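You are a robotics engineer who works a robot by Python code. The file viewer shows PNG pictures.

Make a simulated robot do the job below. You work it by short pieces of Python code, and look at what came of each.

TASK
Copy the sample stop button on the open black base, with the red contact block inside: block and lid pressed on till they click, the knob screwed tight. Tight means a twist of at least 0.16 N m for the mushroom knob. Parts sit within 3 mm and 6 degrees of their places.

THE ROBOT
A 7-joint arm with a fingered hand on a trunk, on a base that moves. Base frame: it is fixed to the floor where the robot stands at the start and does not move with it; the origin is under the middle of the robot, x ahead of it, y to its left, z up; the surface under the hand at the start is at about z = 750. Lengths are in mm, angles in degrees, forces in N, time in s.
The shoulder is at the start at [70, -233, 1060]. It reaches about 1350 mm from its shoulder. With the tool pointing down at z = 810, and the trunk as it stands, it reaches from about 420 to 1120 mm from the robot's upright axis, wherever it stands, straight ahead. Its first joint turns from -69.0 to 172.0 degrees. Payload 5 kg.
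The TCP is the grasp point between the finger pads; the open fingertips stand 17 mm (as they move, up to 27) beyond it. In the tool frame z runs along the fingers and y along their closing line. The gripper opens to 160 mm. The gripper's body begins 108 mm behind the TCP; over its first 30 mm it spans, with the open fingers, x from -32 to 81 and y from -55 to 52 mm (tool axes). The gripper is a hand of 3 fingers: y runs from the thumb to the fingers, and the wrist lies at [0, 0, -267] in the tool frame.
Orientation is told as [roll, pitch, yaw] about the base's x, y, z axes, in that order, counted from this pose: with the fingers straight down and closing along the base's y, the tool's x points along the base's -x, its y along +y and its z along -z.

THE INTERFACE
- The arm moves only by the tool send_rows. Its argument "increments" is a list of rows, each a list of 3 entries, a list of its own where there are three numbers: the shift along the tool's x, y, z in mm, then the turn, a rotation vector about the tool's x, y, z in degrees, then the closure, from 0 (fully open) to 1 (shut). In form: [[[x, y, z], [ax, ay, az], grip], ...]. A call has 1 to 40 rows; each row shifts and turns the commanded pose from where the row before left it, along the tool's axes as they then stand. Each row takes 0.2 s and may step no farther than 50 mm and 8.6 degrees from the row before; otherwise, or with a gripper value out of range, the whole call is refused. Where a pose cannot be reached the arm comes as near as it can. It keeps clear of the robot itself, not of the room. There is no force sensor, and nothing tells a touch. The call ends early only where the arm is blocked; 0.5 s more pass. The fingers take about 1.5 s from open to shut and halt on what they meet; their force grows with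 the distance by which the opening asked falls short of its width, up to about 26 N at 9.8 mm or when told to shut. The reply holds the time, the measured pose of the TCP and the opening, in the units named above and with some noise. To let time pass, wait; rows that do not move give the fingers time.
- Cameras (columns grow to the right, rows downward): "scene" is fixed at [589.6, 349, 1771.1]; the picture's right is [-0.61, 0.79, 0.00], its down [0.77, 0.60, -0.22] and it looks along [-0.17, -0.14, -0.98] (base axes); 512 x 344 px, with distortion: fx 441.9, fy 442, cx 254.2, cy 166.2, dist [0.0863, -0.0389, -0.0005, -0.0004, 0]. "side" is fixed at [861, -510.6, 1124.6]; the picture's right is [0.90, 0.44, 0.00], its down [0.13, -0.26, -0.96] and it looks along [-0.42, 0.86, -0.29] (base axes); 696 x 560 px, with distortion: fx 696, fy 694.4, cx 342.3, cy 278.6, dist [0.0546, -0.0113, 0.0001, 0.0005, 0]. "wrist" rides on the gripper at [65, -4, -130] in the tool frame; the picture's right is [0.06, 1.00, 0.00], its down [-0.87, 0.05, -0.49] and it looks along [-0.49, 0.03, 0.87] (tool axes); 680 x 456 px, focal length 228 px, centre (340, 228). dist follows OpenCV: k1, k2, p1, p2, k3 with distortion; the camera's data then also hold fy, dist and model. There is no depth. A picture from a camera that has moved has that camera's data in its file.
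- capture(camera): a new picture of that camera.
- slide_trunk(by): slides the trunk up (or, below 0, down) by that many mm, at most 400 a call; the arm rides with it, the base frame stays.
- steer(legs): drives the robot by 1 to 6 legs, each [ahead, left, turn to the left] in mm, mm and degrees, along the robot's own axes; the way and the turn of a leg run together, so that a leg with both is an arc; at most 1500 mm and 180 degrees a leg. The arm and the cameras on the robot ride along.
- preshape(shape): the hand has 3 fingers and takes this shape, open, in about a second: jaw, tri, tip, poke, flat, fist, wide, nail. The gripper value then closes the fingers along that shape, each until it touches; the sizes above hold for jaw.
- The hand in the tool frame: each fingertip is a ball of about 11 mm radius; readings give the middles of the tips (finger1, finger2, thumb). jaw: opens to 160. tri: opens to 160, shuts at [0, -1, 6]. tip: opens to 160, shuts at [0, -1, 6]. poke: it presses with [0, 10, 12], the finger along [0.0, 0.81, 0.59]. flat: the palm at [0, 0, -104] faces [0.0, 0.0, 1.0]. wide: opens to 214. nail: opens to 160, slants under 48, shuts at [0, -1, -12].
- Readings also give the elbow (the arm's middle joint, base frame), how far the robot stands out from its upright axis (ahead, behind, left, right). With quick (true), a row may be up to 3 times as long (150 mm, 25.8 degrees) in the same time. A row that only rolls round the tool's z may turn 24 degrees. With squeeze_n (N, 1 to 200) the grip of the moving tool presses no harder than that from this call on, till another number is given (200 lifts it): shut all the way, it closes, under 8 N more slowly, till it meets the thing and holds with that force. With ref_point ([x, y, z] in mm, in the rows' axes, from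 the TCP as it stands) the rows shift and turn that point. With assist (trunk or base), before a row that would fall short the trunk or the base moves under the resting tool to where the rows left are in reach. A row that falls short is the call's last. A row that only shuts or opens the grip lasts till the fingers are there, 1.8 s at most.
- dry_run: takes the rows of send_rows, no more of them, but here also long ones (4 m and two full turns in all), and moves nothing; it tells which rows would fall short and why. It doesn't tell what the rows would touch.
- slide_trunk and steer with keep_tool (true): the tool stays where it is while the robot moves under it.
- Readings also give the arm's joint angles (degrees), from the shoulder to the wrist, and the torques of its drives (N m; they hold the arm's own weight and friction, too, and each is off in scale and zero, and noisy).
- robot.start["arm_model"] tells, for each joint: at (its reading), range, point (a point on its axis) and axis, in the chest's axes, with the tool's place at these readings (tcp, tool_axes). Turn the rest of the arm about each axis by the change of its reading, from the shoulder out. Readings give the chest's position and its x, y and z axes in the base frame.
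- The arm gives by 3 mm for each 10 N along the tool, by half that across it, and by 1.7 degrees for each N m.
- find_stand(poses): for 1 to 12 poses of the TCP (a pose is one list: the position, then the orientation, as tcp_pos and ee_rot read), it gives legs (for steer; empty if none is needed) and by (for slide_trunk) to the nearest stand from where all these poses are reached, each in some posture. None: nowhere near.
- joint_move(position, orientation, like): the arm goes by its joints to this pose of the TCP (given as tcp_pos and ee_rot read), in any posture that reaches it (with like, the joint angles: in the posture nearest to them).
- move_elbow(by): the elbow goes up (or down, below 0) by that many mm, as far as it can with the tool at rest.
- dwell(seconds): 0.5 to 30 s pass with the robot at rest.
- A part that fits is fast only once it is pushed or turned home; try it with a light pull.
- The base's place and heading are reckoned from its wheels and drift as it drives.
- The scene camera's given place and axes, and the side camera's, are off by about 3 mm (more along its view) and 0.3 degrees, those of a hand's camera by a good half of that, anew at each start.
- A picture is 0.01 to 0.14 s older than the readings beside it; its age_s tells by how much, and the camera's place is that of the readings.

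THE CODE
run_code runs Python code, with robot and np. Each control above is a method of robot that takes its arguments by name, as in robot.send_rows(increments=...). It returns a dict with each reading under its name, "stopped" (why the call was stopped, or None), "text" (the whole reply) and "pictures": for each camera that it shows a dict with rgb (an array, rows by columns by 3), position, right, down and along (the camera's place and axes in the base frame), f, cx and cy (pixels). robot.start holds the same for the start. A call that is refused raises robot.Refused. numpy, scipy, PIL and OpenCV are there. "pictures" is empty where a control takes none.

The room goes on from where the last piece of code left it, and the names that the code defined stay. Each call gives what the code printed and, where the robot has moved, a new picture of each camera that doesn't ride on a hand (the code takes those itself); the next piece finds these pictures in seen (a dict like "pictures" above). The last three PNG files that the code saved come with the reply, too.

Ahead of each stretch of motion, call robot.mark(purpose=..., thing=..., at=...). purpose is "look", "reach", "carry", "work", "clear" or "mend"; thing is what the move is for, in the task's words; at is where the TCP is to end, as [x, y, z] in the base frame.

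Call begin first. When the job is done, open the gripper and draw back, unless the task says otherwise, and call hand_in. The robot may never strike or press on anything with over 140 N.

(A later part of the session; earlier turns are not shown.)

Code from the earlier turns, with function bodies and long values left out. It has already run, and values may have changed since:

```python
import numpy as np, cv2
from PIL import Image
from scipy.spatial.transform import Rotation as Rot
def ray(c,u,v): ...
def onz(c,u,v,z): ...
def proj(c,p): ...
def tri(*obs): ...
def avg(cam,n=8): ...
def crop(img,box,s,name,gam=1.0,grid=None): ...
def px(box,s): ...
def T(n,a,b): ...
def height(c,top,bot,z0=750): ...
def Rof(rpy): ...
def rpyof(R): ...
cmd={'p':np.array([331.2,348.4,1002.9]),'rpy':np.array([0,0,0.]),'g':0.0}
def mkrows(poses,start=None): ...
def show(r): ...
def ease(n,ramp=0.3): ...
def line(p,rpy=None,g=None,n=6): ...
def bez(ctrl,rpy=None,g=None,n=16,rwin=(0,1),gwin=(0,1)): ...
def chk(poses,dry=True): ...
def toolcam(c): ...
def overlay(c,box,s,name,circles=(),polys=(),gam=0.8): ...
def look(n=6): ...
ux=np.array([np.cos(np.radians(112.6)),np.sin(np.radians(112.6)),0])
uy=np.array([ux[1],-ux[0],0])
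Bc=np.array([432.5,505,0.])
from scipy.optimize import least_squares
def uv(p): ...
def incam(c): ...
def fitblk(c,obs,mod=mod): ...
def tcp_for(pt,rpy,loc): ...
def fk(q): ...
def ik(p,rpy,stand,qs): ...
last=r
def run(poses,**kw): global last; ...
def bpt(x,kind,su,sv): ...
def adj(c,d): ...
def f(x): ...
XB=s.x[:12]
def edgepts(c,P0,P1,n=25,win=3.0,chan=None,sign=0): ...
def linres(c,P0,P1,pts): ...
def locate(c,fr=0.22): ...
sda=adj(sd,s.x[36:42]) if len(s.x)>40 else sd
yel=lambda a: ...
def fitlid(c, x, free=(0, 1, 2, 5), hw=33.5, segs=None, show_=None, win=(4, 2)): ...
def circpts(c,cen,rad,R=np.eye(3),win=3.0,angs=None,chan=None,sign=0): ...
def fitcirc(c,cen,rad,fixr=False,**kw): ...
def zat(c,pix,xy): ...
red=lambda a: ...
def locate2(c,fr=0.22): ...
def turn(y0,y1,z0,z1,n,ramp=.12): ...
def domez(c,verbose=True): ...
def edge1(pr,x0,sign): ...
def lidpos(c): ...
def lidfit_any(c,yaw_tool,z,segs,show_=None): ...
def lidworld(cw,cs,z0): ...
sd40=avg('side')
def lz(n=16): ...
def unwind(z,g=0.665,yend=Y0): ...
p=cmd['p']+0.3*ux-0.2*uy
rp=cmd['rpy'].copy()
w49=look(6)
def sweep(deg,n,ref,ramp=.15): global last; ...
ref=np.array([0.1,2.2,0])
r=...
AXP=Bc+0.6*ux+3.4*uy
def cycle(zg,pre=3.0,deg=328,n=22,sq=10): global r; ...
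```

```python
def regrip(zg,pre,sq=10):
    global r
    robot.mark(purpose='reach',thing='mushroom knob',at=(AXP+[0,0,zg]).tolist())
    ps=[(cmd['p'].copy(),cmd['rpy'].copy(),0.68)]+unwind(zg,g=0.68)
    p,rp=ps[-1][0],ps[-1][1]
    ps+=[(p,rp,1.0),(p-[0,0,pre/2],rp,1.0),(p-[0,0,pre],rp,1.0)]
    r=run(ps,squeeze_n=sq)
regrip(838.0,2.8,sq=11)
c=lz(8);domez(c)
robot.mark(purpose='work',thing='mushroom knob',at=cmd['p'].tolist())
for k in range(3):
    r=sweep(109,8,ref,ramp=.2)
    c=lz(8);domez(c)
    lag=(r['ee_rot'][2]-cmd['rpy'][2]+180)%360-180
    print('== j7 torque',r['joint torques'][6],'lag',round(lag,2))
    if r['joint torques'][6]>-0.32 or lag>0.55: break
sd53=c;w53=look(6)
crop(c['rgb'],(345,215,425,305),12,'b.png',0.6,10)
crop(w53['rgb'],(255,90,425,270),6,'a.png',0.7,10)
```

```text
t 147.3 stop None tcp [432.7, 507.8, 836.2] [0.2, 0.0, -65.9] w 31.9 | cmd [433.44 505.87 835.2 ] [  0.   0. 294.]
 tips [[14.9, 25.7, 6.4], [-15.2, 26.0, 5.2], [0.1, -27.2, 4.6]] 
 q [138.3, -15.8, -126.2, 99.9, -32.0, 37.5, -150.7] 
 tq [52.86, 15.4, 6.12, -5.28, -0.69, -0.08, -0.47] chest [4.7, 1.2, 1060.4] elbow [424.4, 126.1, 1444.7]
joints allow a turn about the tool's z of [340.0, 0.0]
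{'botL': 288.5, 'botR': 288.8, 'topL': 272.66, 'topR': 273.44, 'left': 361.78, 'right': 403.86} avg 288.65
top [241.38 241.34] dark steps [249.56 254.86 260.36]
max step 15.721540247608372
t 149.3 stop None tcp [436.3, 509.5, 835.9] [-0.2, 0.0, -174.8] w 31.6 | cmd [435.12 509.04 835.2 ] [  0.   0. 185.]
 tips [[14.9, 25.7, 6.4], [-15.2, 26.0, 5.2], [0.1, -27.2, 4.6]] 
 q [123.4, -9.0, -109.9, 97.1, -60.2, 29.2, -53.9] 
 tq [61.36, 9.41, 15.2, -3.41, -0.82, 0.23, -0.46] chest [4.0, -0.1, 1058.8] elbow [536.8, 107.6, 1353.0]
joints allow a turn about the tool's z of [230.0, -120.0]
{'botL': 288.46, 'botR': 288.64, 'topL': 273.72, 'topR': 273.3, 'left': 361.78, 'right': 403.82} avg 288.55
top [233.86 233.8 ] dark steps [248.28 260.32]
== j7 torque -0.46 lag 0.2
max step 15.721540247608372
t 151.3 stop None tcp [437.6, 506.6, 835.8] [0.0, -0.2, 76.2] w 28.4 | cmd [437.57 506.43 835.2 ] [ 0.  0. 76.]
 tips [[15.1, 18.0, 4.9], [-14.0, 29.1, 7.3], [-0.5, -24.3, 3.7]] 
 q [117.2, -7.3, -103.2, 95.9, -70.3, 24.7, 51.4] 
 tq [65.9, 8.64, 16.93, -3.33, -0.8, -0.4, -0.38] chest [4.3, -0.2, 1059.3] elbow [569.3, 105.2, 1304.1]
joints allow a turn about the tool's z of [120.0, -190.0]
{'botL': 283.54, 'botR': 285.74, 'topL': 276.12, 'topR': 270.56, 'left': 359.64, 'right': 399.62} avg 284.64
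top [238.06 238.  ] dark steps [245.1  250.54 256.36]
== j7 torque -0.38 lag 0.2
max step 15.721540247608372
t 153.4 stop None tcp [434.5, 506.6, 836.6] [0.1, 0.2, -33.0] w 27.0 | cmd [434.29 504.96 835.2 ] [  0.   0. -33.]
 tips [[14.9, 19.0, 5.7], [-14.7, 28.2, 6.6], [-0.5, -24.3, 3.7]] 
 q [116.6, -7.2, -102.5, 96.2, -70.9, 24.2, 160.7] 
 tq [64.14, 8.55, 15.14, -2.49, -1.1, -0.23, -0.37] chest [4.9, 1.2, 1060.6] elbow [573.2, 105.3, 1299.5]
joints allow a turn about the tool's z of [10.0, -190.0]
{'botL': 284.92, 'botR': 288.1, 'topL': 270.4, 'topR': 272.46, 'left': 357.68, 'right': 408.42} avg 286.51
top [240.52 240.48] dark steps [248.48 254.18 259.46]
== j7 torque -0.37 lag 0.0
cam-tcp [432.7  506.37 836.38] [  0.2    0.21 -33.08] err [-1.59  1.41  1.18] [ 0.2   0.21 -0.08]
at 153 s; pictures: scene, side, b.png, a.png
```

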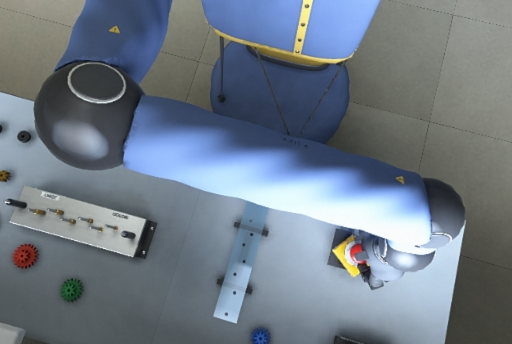

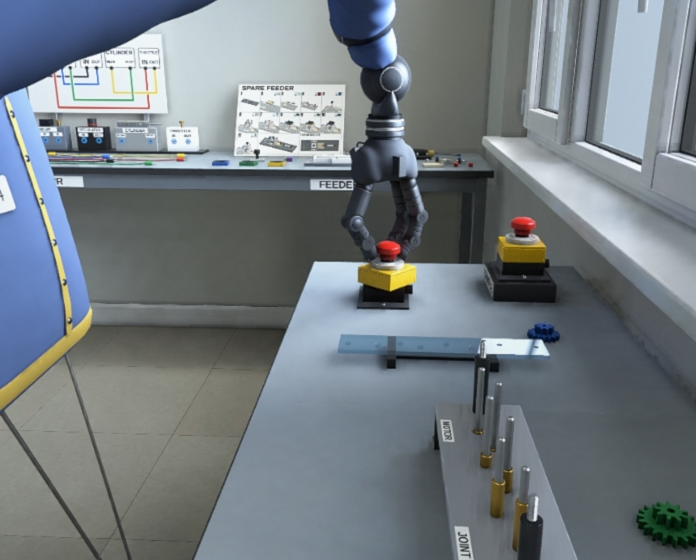

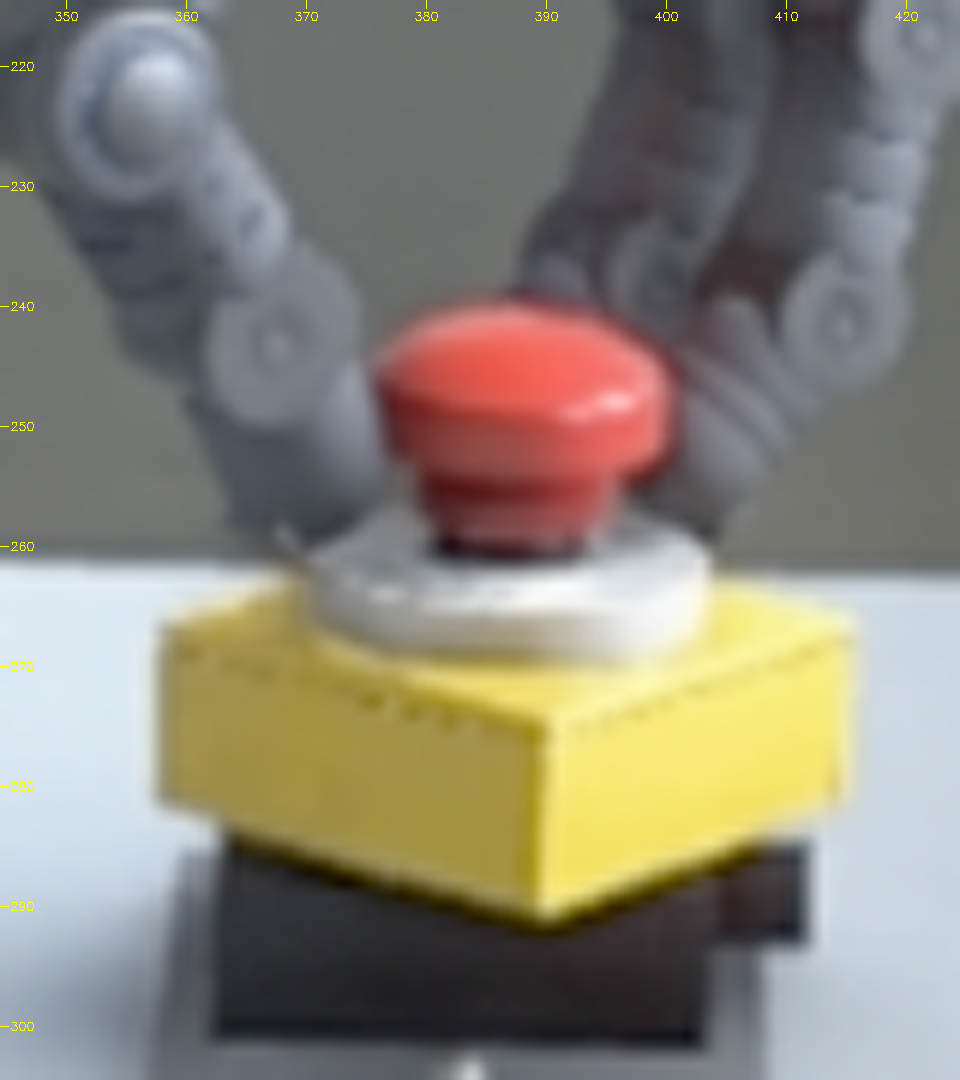

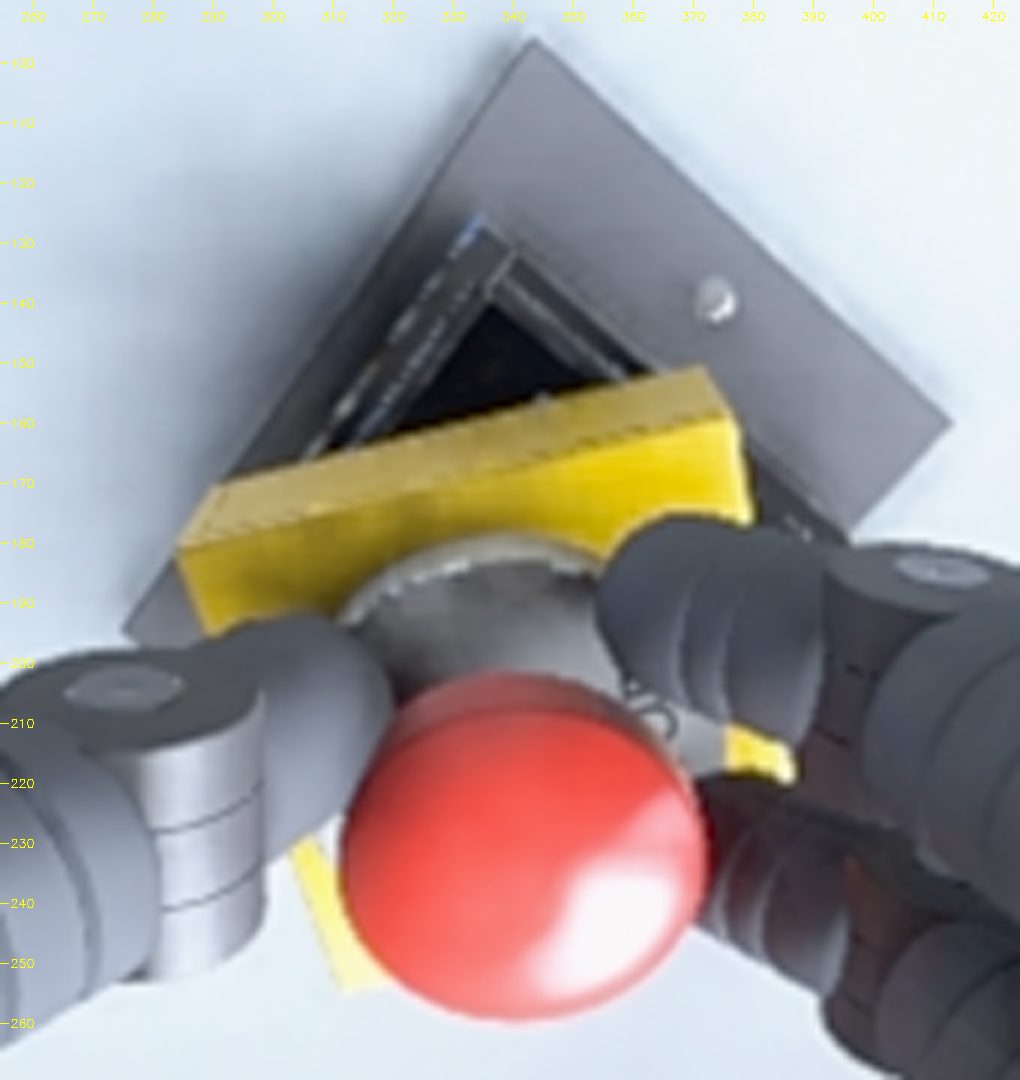

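```python
p=cmd['p'].copy();rp=cmd['rpy'].copy()
robot.mark(purpose='mend',thing='yellow lid',at=[p[0],p[1],840])
r=run([(p+[0,0,1.5],rp,1.0),(p+[0,0,1.5],rp,0.66),(p+[0,0,3.5],rp,0.55),(p+[0,0,5],rp,0.44)])
w54=look(10);sd54=avg('side');sc54=avg('scene')
crop(sd54['rgb'],(335,215,435,315),10,'b.png',0.6,10)
crop(w54['rgb'],(240,90,440,290),6,'a.png',0.7,10)
```

```text
t 155.5 stop None tcp [434.2, 504.4, 840.7] [-0.1, 0.0, -32.8] w 87.6 | cmd [434.29 504.96 840.2 ] [  0.   0. -33.]
 tips [[15.1, 55.4, 6.0], [-14.6, 54.4, 5.7], [0.1, -57.2, 3.8]] 
 q [116.9, -7.2, -102.3, 96.1, -71.3, 24.7, 160.2] 
 tq [66.13, 9.08, 17.9, -3.43, -0.78, -0.22, -0.42] chest [5.0, 1.4, 1060.5] elbow [569.8, 105.2, 1302.1]
joints allow a turn about the tool's z of [10.0, -190.0]
cam-tcp [432.51 504.55 839.82] [ -0.05   0.06 -32.65] err [-1.78 -0.41 -0.38] [-0.05  0.06  0.35]
at 155 s; pictures: scene, side, b.png, a.png
```

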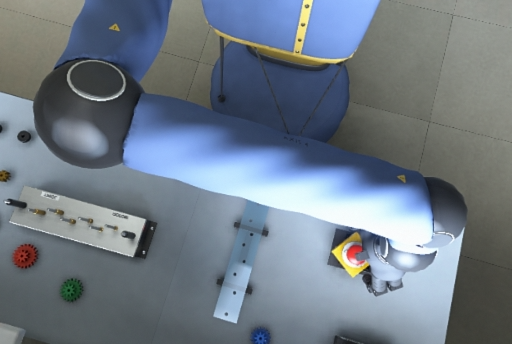

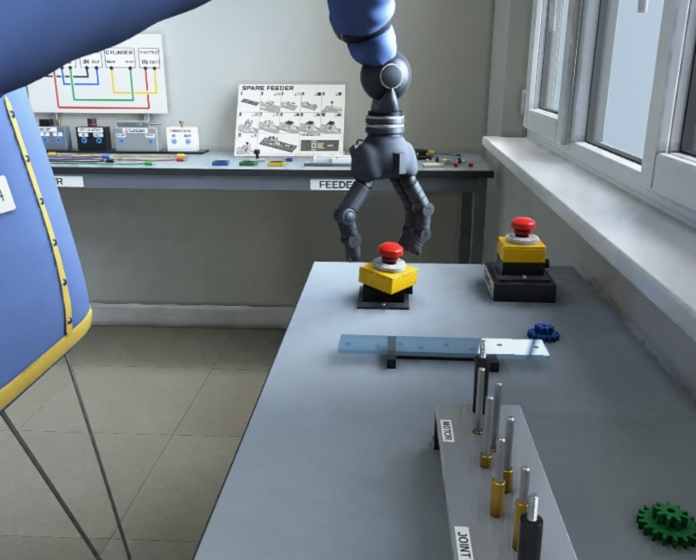

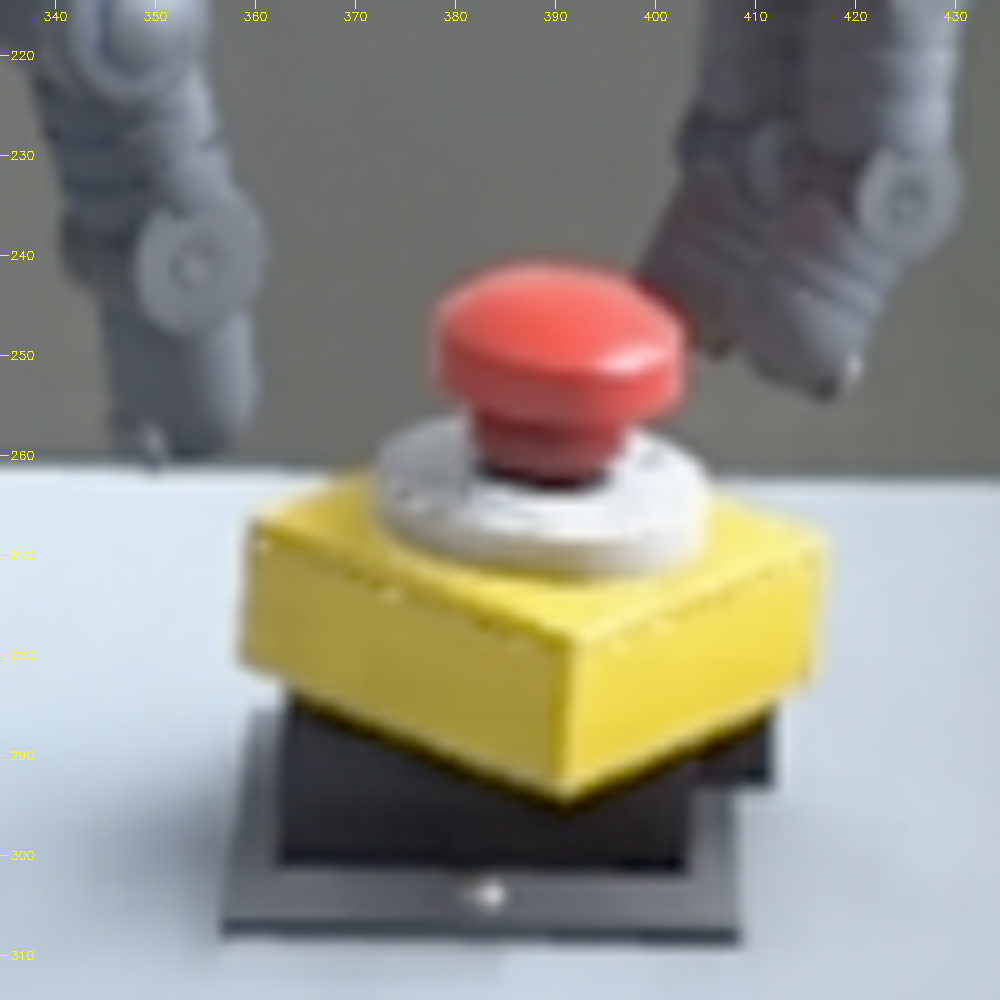

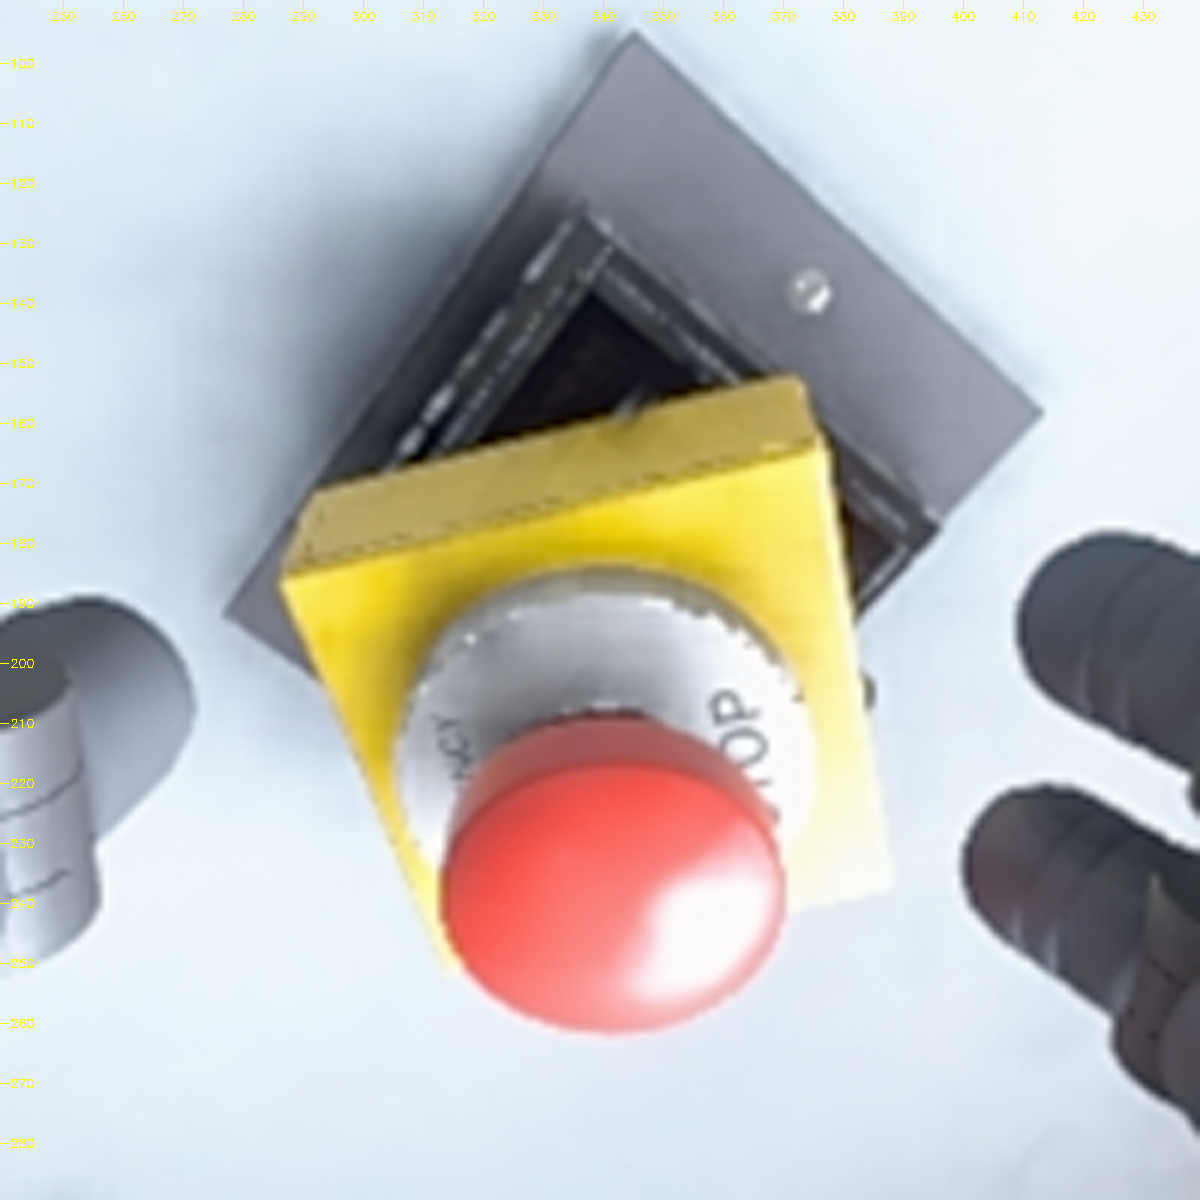

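```python
c54=locate2(w54)
Wk=px((240,90),6);Sk=px((335,215),10)
hw=33.6;HL=26.2
def LP(x,a,b,h): return x[:3]+Rof(x[3:])@np.array([a*hw,b*hw,h])
ob=[(c54,1,-1,0,Wk(280,580)),(c54,1,1,0,Wk(826,443)),(c54,-1,1,0,Wk(892,888)),(c54,-1,-1,0,Wk(445,972)),(c54,1,-1,HL,Wk(313,494)),(c54,1,1,HL,Wk(799,373)),
(sda,1,-1,0,Sk(250,520)),(sda,-1,-1,0,Sk(572,642)),(sda,-1,1,0,Sk(830,538)),(sda,1,-1,HL,Sk(238,662)),(sda,-1,-1,HL,Sk(562,795)),(sda,-1,1,HL,Sk(812,688))]
s_=least_squares(lambda x:np.concatenate([proj(c,LP(x,a,b,h))[0]-p for c,a,b,h,p in ob]),np.r_[AXP[:2],806,0,0,-15]);XL=s_.x
print(uv(XL[:3]),XL[3:],s_.fun.round(1))
print([uv(LP(XL,a,b,HL)).round(1) for a,b in((1,1),(1,-1),(-1,-1),(-1,1))])
pt,Rt=toolcam(c54);RL=Rof(XL[3:])
goal=XL[:3]+RL@np.array([0,0.3,1.5])
t=cmd['p']+(goal-pt);print('target',t,uv(t))
for n,q in(('thumb',[0,-56,5]),('f1',[15,55,6]),('f2',[-15,55,6]),('thumb c',[0,-43,5]),('f1 c',[15,43,6]),('f2 c',[-15,43,6])):print(n,uv(goal+RL@np.array(q)))
```

```text
located tcp uv [ -0.91   2.67 838.4 ] [ -0.05   0.06 -32.94] rms 0.19 cmd uv [ -0.73   1.64 840.2 ]
[-11.44  12.08 804.39] [  1.37   6.73 -15.24] [-0.3 -0.6 -0.2  0.5  0.4  0.1  0.4  0.3  0.1 -0.3 -0.2  0.   0.1 -0.4
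  0.4 -0.  -0.2  0.4 -0.   0.2 -0.2 -0.1 -0.1  0. ]
[array([ 37.9,   4.4, 783.1]), array([-15.1, -37. , 781.5]), array([-56. ,  15.7, 773.6]), array([ -3.1,  57.1, 775.2])]
target [446.95 499.22 804.71] [-10.89  11.12 804.71]
thumb [-54.73 -22.71 796.62]
f1 [ 41.94  33.77 800.02]
f2 [ 23.66  57.3  796.5 ]
thumb c [-44.49 -14.71 796.92]
f1 c [ 32.48  26.39 799.73]
f2 c [ 14.21  49.91 796.22]
at 155 s; pictures: none, as the robot has not moved
```

```python
rp=XL[3:].copy()
robot.mark(purpose='mend',thing='yellow lid',at=t.tolist())
ps=bez([t-RL[:,2]*30,t-RL[:,2]*18,t],rp,0.46,n=8,rwin=(0,0.6))
chk(ps,False);r=run(ps)
w55=look(10);sd55=avg('side')
xl=fitlid(incam(w55),[0,0,-1.5,0,0,0],show_=((250,120,440,290),6,'a.png'),segs=[(0,1,.06,.94),(1,2,.04,.5),(3,0,.5,.95)],win=(5,2))
crop(sd55['rgb'],(335,215,435,315),10,'b.png',0.6,10)
```

```text
8 rows max 6.791829061453181 5.0144322849152125
t 157.5 stop None tcp [447.3, 499.8, 805.4] [1.6, 6.7, -15.2] w 86.7 | cmd [446.95 499.22 804.71] [  1.37   6.73 -15.24]
 tips [[15.1, 55.4, 6.0], [-15.7, 54.1, 6.0], [0.4, -55.8, 4.4]] 
 q [114.1, -3.1, -105.1, 97.8, -63.7, 24.4, 142.5] 
 tq [69.19, 6.82, 19.34, -2.85, -0.37, -0.25, -0.41] chest [4.4, 0.9, 1057.9] elbow [601.2, 76.1, 1280.6]
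joints allow a turn about the tool's z of [30.0, -220.0]
cam-tcp [446.8  499.56 804.62] [  1.57   6.75 -15.22] err [-0.15  0.34 -0.08] [0.2  0.02 0.03]
lid in tool [-0.2  -0.58 -1.32  0.    0.   -0.55] rms 0.46
at 157 s; pictures: scene, side, a.png, b.png
```

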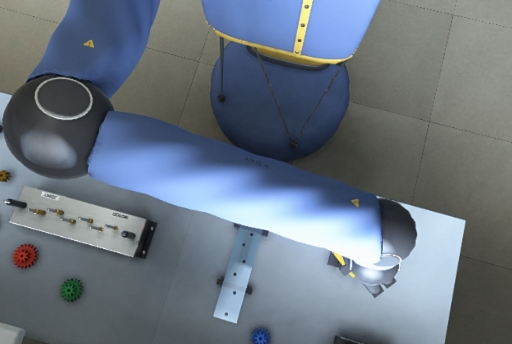

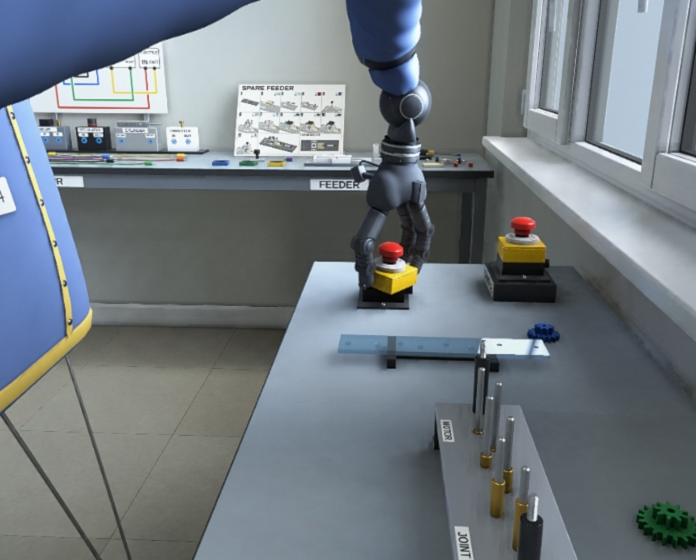

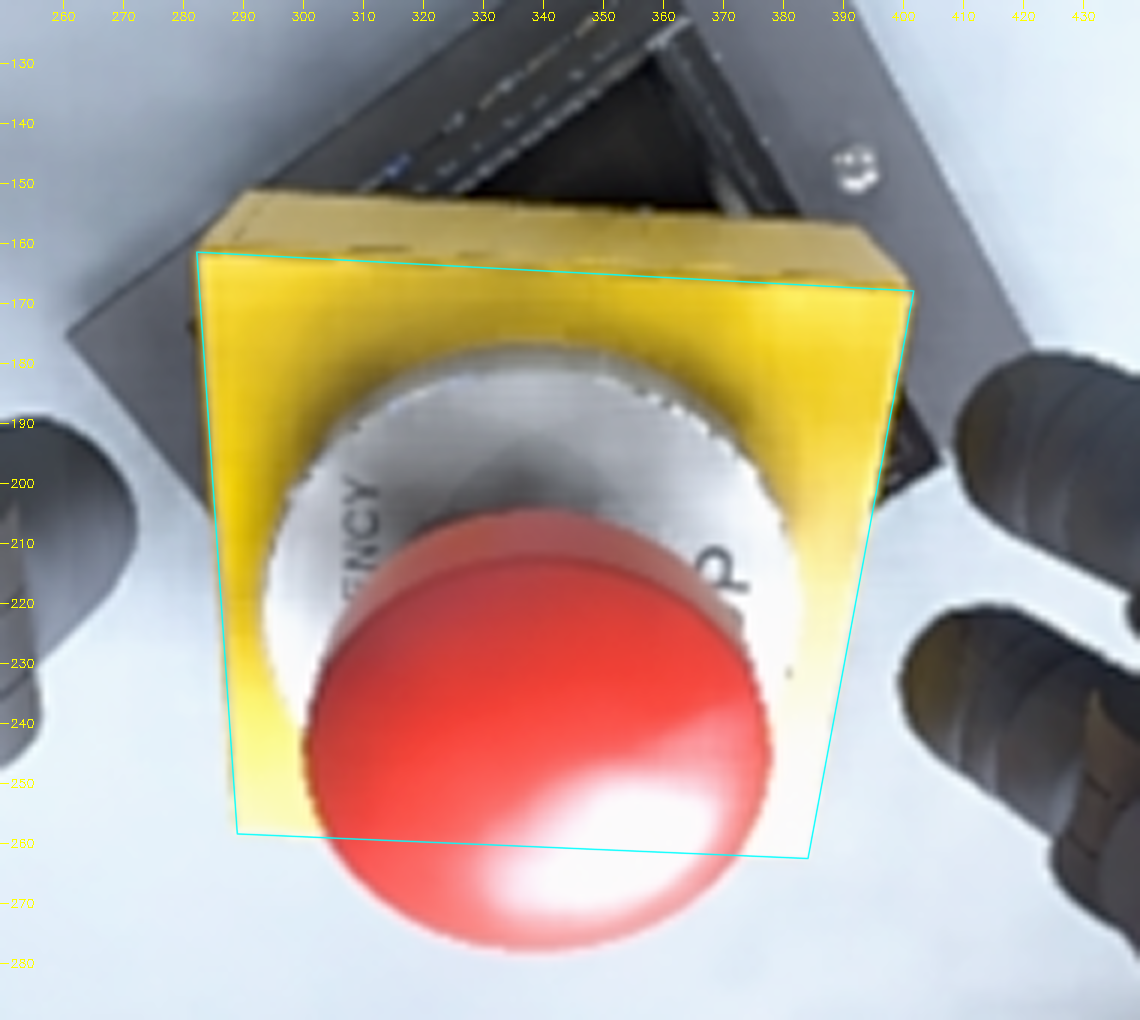

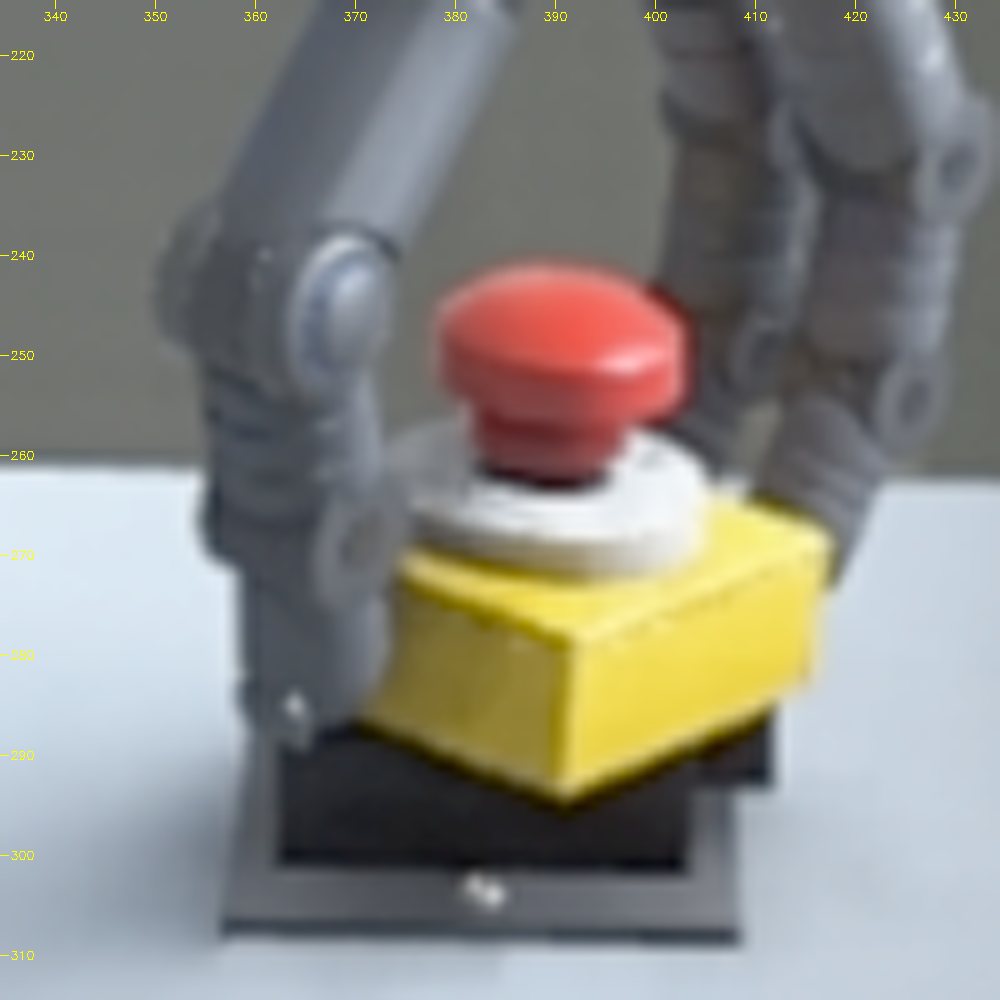

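```python
w=look(4)
Image.fromarray(w['rgb']).save('w.png')
s=avg('side',8)
crop(s['rgb'],(320,190,460,330),6,'s.png',gam=0.8)
print(last['text'])
```

```text
cam-tcp [446.8  499.56 804.62] [  1.57   6.75 -15.22] err [-0.15  0.34 -0.08] [0.2  0.02 0.03]
clock: 157.5
tcp_pos: [447.3, 499.8, 805.4]
ee_rot: [1.6, 6.7, -15.2]
grip_width: 86.7
shape: jaw
fingertips: [[15.1, 55.4, 6.0], [-15.7, 54.1, 6.0], [0.4, -55.8, 4.4]]
joint angles: [114.1, -3.1, -105.1, 97.8, -63.7, 24.4, 142.5]
joint torques: [69.19, 6.82, 19.34, -2.85, -0.37, -0.25, -0.41]
elbow: [601.2, 76.1, 1280.6]
joints allow a turn about the tool's z of: [30.0, -220.0]
trunk travel left (down, up): [-450.0, 490.0]
robot x, y, heading: [1.0, -1.3, 23.0]
stands out: [688.0, 280.0, 367.0, 307.0]
chest position: [4.4, 0.9, 1057.9]
chest axes: [[0.9203, 0.3912, -0.0046], [-0.3912, 0.9203, 0.0007], [0.0045, 0.0012, 1.0]]
at 157 s; pictures: w.png, s.png
```

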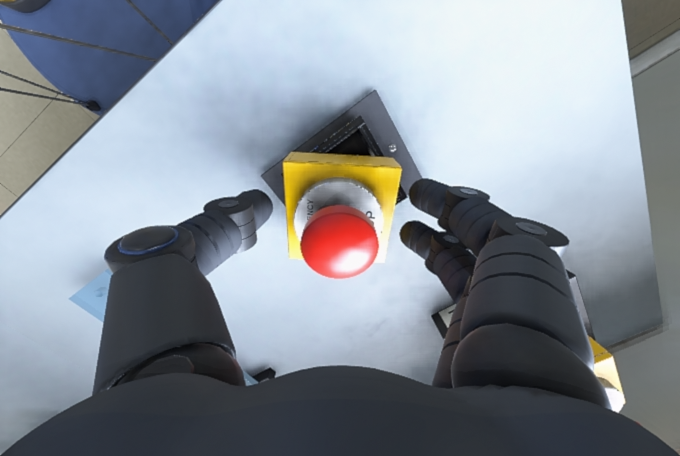

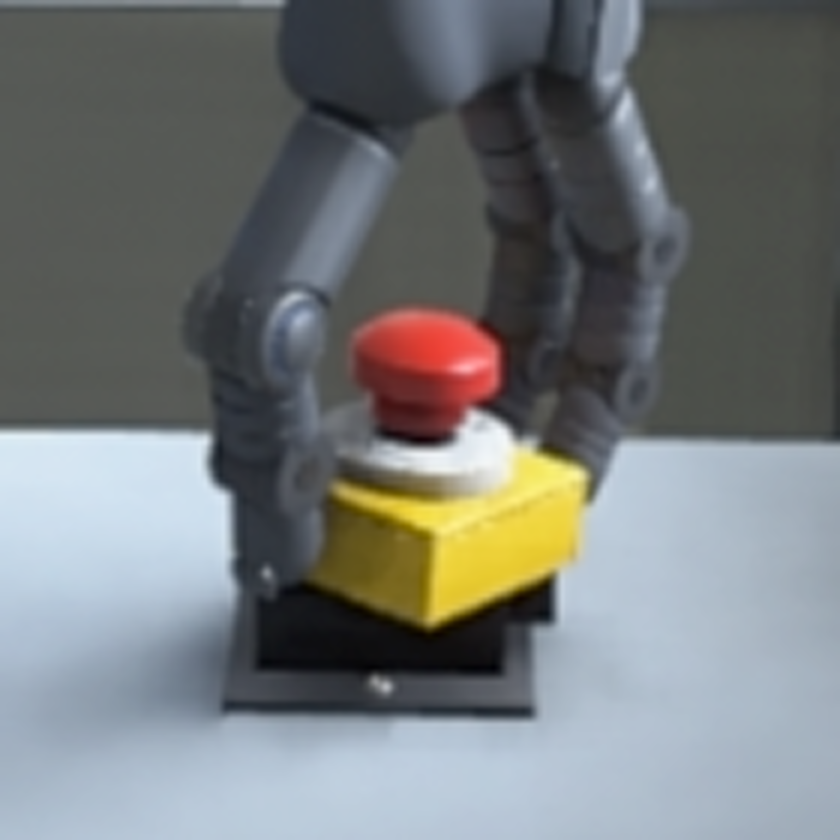

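```python
robot.mark(purpose="mend",thing="lid (askew on the base): grip and lift it clear",at=[447,499,842])
r=run([(cmd['p'].copy(),cmd['rpy'].copy(),1.0)],squeeze_n=26)
w=look(4)
x=fitlid(incam(w),[-0.2,-0.6,-1.3,0,0,-0.5],show_=((260,120,430,300),4,'w.png'))
print(r['fingertips'],r['grip_width'])
```

```text
t 159.1 stop None tcp [446.9, 499.9, 805.3] [1.6, 6.7, -15.2] w 62.1 | cmd [446.95 499.22 804.71] [  1.37   6.73 -15.24]
 tips [[14.9, 42.3, 6.4], [-15.3, 42.7, 6.1], [-0.3, -42.9, 3.5]] 
 q [114.1, -3.2, -105.1, 97.9, -63.7, 24.4, 142.5] 
 tq [69.54, 7.22, 19.34, -2.2, -0.44, -0.2, -0.51] chest [4.4, 0.9, 1057.9] elbow [601.2, 76.1, 1280.6]
joints allow a turn about the tool's z of [30.0, -220.0]
cam-tcp [446.25 499.97 804.84] [  1.57   6.73 -15.31] err [-0.7   0.75  0.14] [ 0.2  -0.01 -0.06]
lid in tool [-1.   -0.18 -1.32  0.    0.   -0.81] rms 0.68
[[14.9, 42.3, 6.4], [-15.3, 42.7, 6.1], [-0.3, -42.9, 3.5]] 62.1
at 159 s; pictures: scene, side, w.png
```

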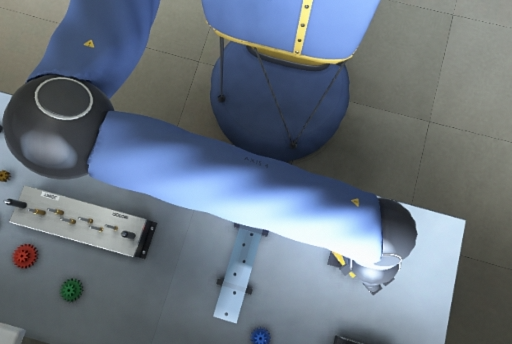

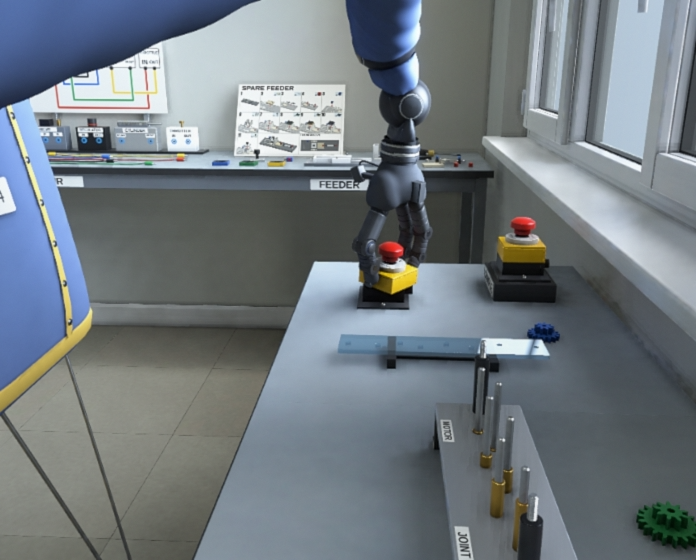

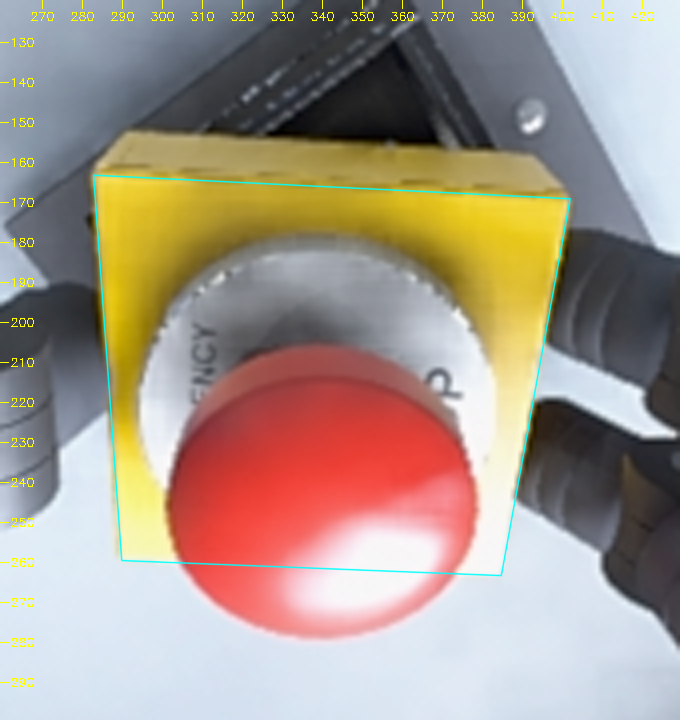

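```python
p0=cmd['p'].copy()
tgt=Bc-1.1*ux+3.6*uy; tgt[2]=845
robot.mark(purpose="mend",thing="lid: lift clear, level and turn square over the base",at=[round(float(v),1) for v in tgt])
poses=bez([p0+[0,0,40],np.r_[p0[:2],846],tgt],rpy=[0,0,112.2],g=1.0,n=30,rwin=(0.3,1))
# re-time so that the turn is spread evenly over the later rows
up=[(p0+np.array([0,0,dz]),cmd['rpy'].copy(),1.0) for dz in (1.5,5,11,18,25)]
p1=up[-1][0]
r0=cmd['rpy'].copy();r1=np.array([0,0,112.2])
ss=ease(20,.15)
turn=[]
for k,s_ in enumerate(ss):
    t=(k+1)/20
    z=p1[2]+(tgt[2]-p1[2])*(1-(1-min(1,t*3))**2)
    turn.append((np.r_[p1[:2]+(tgt[:2]-p1[:2])*s_,z],r0+(r1-r0)*s_,1.0))
print(np.round(np.diff([q[1][2] for q in turn]),1))
r=run(up+turn,squeeze_n=26)
w=look(6)
Image.fromarray(w['rgb']).save('w.png')
s=avg('side',16)
a=crop(s['rgb'],(345,200,425,305),7,None,gam=0.7,grid=10);b=crop(sd40['rgb'],(345,200,425,305),7,None,gam=0.7,grid=10)
Image.fromarray(np.hstack([a,b])).save('s.png')
```

```text
[5.  6.9 7.1 7.1 7.1 7.1 7.1 7.1 7.1 7.1 7.1 7.1 7.1 7.1 7.1 7.1 6.9 5.
 1.8]
t 164.5 stop None tcp [436.4, 504.9, 844.7] [0.0, -0.1, 112.5] w 62.1 | cmd [436.25 505.37 845.  ] [  0.    0.  112.2]
 tips [[14.9, 42.3, 6.4], [-15.3, 42.7, 6.1], [-0.3, -42.9, 3.5]] 
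 q [133.3, -12.1, -119.8, 99.1, -43.7, 35.6, 25.5] 
 tq [59.75, 15.01, 11.6, -5.86, -0.72, -0.18, -0.42] chest [5.2, 1.4, 1058.3] elbow [471.3, 110.1, 1416.4]
joints allow a turn about the tool's z of [160.0, -40.0]
cam-tcp [434.55 506.91 845.86] [  0.12  -0.13 112.32] err [-1.69  1.54  0.86] [ 0.12 -0.13  0.12]
at 164 s; pictures: scene, side, w.png, s.png
```

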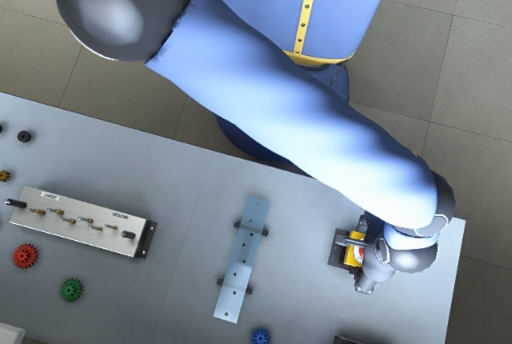

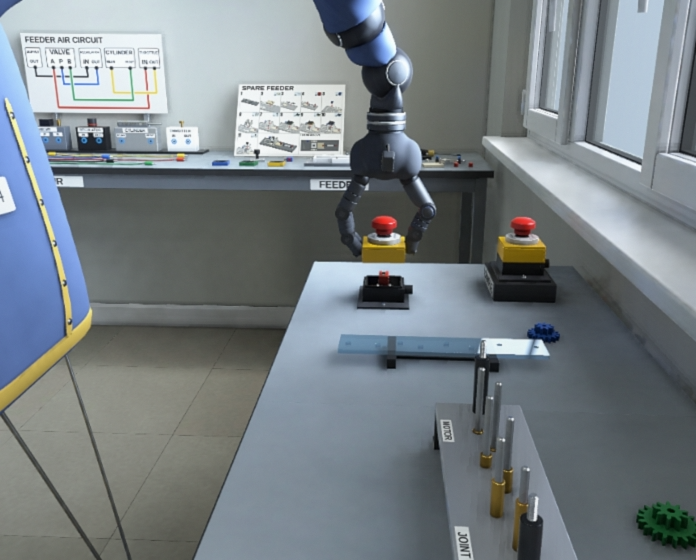

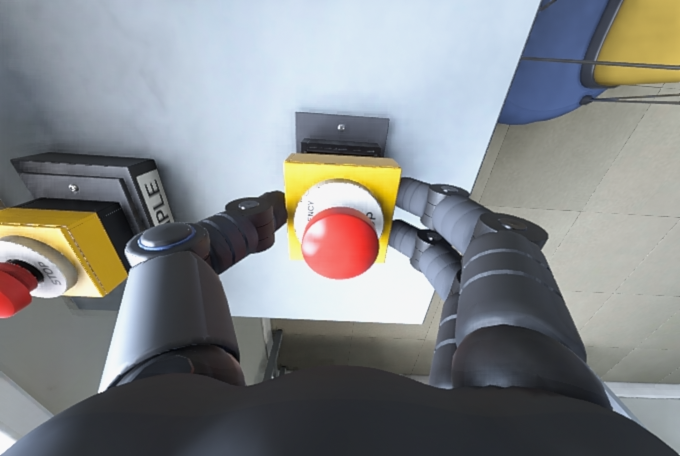

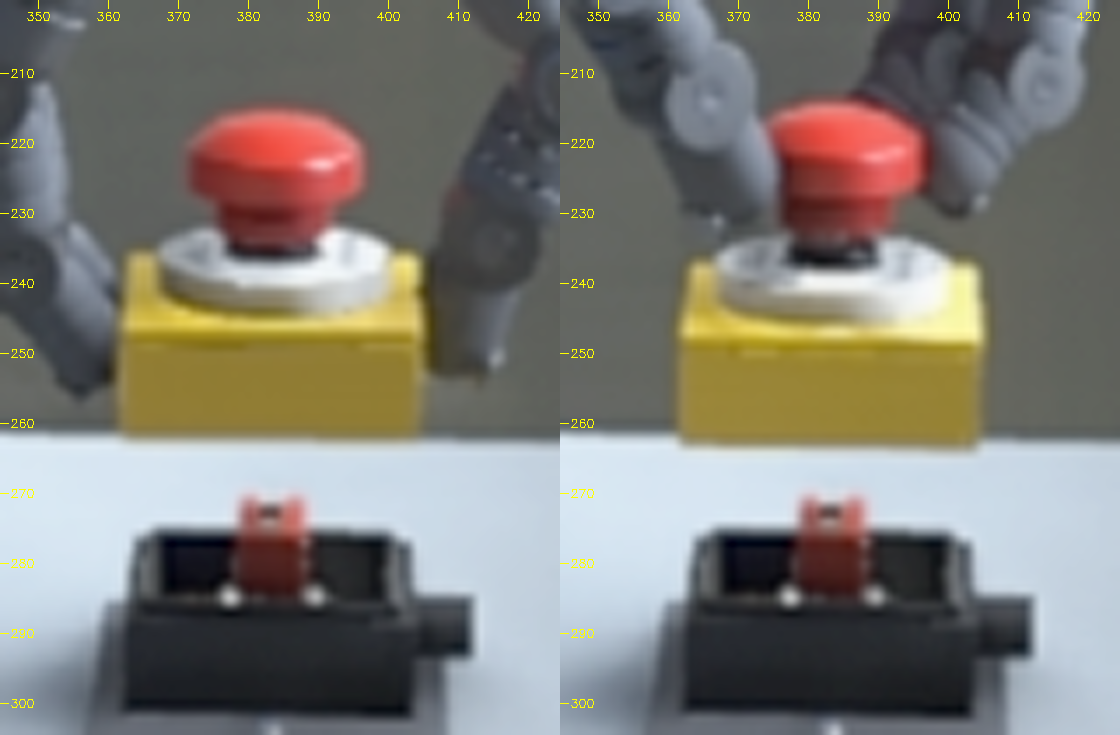

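```python
w=look(10);s=avg('side',24)
ca=locate(w,0.5)
x=fitlid(incam(w),[-1,-0.2,-1.3,0,0,-0.8],segs=[(0,1,.06,.94),(1,2,.04,.9),(3,0,.1,.95)],show_=((260,100,430,290),4,'w.png'))
x6=fitlid(incam(w),x,free=(0,1,2,3,4,5),segs=[(0,1,.06,.94),(1,2,.04,.9),(3,0,.1,.95),(2,3,.02,.1),(2,3,.92,.98)])
pt,Rt=toolcam(ca)
print('lid centre uv',uv(pt+Rt@x[:3]))
# block comparison
A=s['rgb'].astype(float);B=sd40['rgb'].astype(float)
for nm,I in(('now',A),('then',B)):
    gch=I[...,2]
    print(nm,'block top L',edge1(gch[266:276,379:381].mean(1),266,-1),'R',edge1(gch[266:276,386:388].mean(1),266,-1),'left',edge1(gch[271:275,374:383].mean(0),374,-1),'right',edge1(gch[271:275,384:393].mean(0),384,1))
# lid bottom edge slope in side cam
Bl=A[...,2]
for u0 in (364,372,380,388,396,400):
    print(u0,edge1(Bl[257:268,u0:u0+4].mean(1),257,1),end='; ')
print()
print(XB)
```

```text
cam-tcp [434.55 506.91 845.86] [  0.12  -0.13 112.32] err [-1.69  1.54  0.86] [ 0.12 -0.13  0.12]
located tcp uv [ -0.18   2.44 843.54] [  0.12  -0.13 112.38] rms 0.58 cmd uv [ -1.1   3.6 845. ]
lid in tool [-0.59 -0.73 -1.13  0.    0.   -0.47] rms 0.47
lid in tool [-0.6  -0.58 -1.14  1.   -0.2  -0.36] rms 0.56
lid centre uv [  0.4    3.17 844.68]
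now block top L 270.66 R 270.7 left 378.7 right 387.84
then block top L 270.68 R 270.72 left 378.7 right 387.82
364 262.46; 372 262.48; 380 262.48; 388 262.54; 396 262.62; 400 262.62; 
[  0.93   3.93  -0.48 751.13  54.59  41.5   33.53  23.81  20.19  12.15
  16.28   7.41]
at 164 s; pictures: w.png
```

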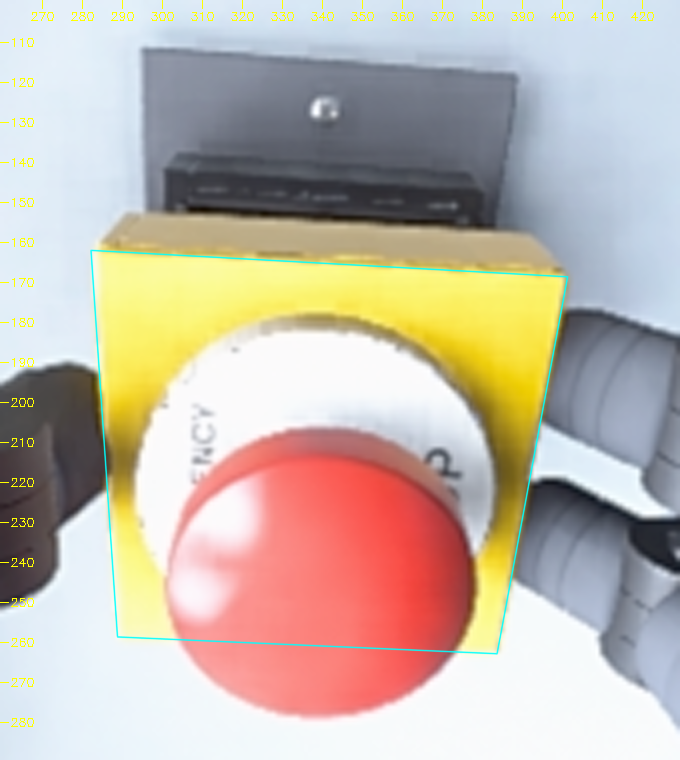

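```python
def lidpitch(w,x,H=26.4):
    c=incam(w);Rm=Rot.from_rotvec(x[3:],degrees=True).as_matrix()
    A_=Rm@np.array([33.5,-28,H])+x[:3];B_=Rm@np.array([33.5,28,H])+x[:3]
    E_=edgepts(c,A_,B_,win=3,chan=yel);r_=linres(c,A_,B_,E_)
    d=proj(c,[A_+[1,0,0]])[0]-proj(c,[A_])[0]
    print('bottom edge residual px',np.median(r_).round(2),'px per mm of +x',d.round(2))
lidpitch(w,x)
tgt=Bc-0.9*ux+4.2*uy;tgt[2]=812.5
robot.mark(purpose="mend",thing="lid: set it on the base again",at=[round(float(v),1) for v in (tgt[0],tgt[1],801)])
r=run(line(tgt,rpy=[0,0,112.2],n=7))
w=look(10);s=avg('side',16)
ca=locate(w,0.2)
x=fitlid(incam(w),x,segs=[(0,1,.06,.94),(1,2,.04,.9),(3,0,.1,.95)],show_=((260,100,430,290),4,'w.png'))
lidpitch(w,x)
pt,Rt=toolcam(ca)
print('lid centre uv',uv(pt+Rt@x[:3]),'lid yaw',rpyof(Rt)[2]-x[5])
crop(s['rgb'],(345,220,425,315),8,'s.png',gam=0.7,grid=10)
a=s['rgb'].astype(float)
print('left',edge1(a[269:276,357:368,2].mean(0),357,-1),'right',edge1(a[269:276,399:410,2].mean(0),399,1))
```

```text
bottom edge residual px -0.3 px per mm of +x [-0.04 -1.57]
t 166.1 stop None tcp [436.6, 504.9, 812.9] [0.0, -0.1, 112.5] w 62.1 | cmd [436.72 505.78 812.5 ] [  0.    0.  112.2]
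 tips [[14.9, 42.3, 6.4], [-15.3, 42.7, 6.1], [-0.3, -42.9, 3.5]] 
 q [131.3, -13.1, -121.2, 99.3, -42.5, 33.2, 26.2] 
 tq [61.66, 14.49, 11.24, -5.38, -0.71, -0.34, -0.4] chest [5.4, 1.4, 1058.4] elbow [479.3, 124.7, 1399.7]
joints allow a turn about the tool's z of [160.0, -40.0]
cam-tcp [435.59 505.58 812.61] [  0.06  -0.18 112.28] err [-1.13 -0.21  0.11] [ 0.06 -0.18  0.08]
located tcp uv [ -0.1    2.67 811.24] [  0.06  -0.18 112.24] rms 0.17 cmd uv [ -0.9   4.2 812.5]
lid in tool [-0.64 -0.75 -0.94  0.    0.   -0.38] rms 0.49
bottom edge residual px -0.2 px per mm of +x [-0.04 -1.57]
lid centre uv [  0.54   3.43 812.18] lid yaw 112.62570299541048
left 362.5 right 403.8
at 166 s; pictures: scene, side, w.png, s.png
```

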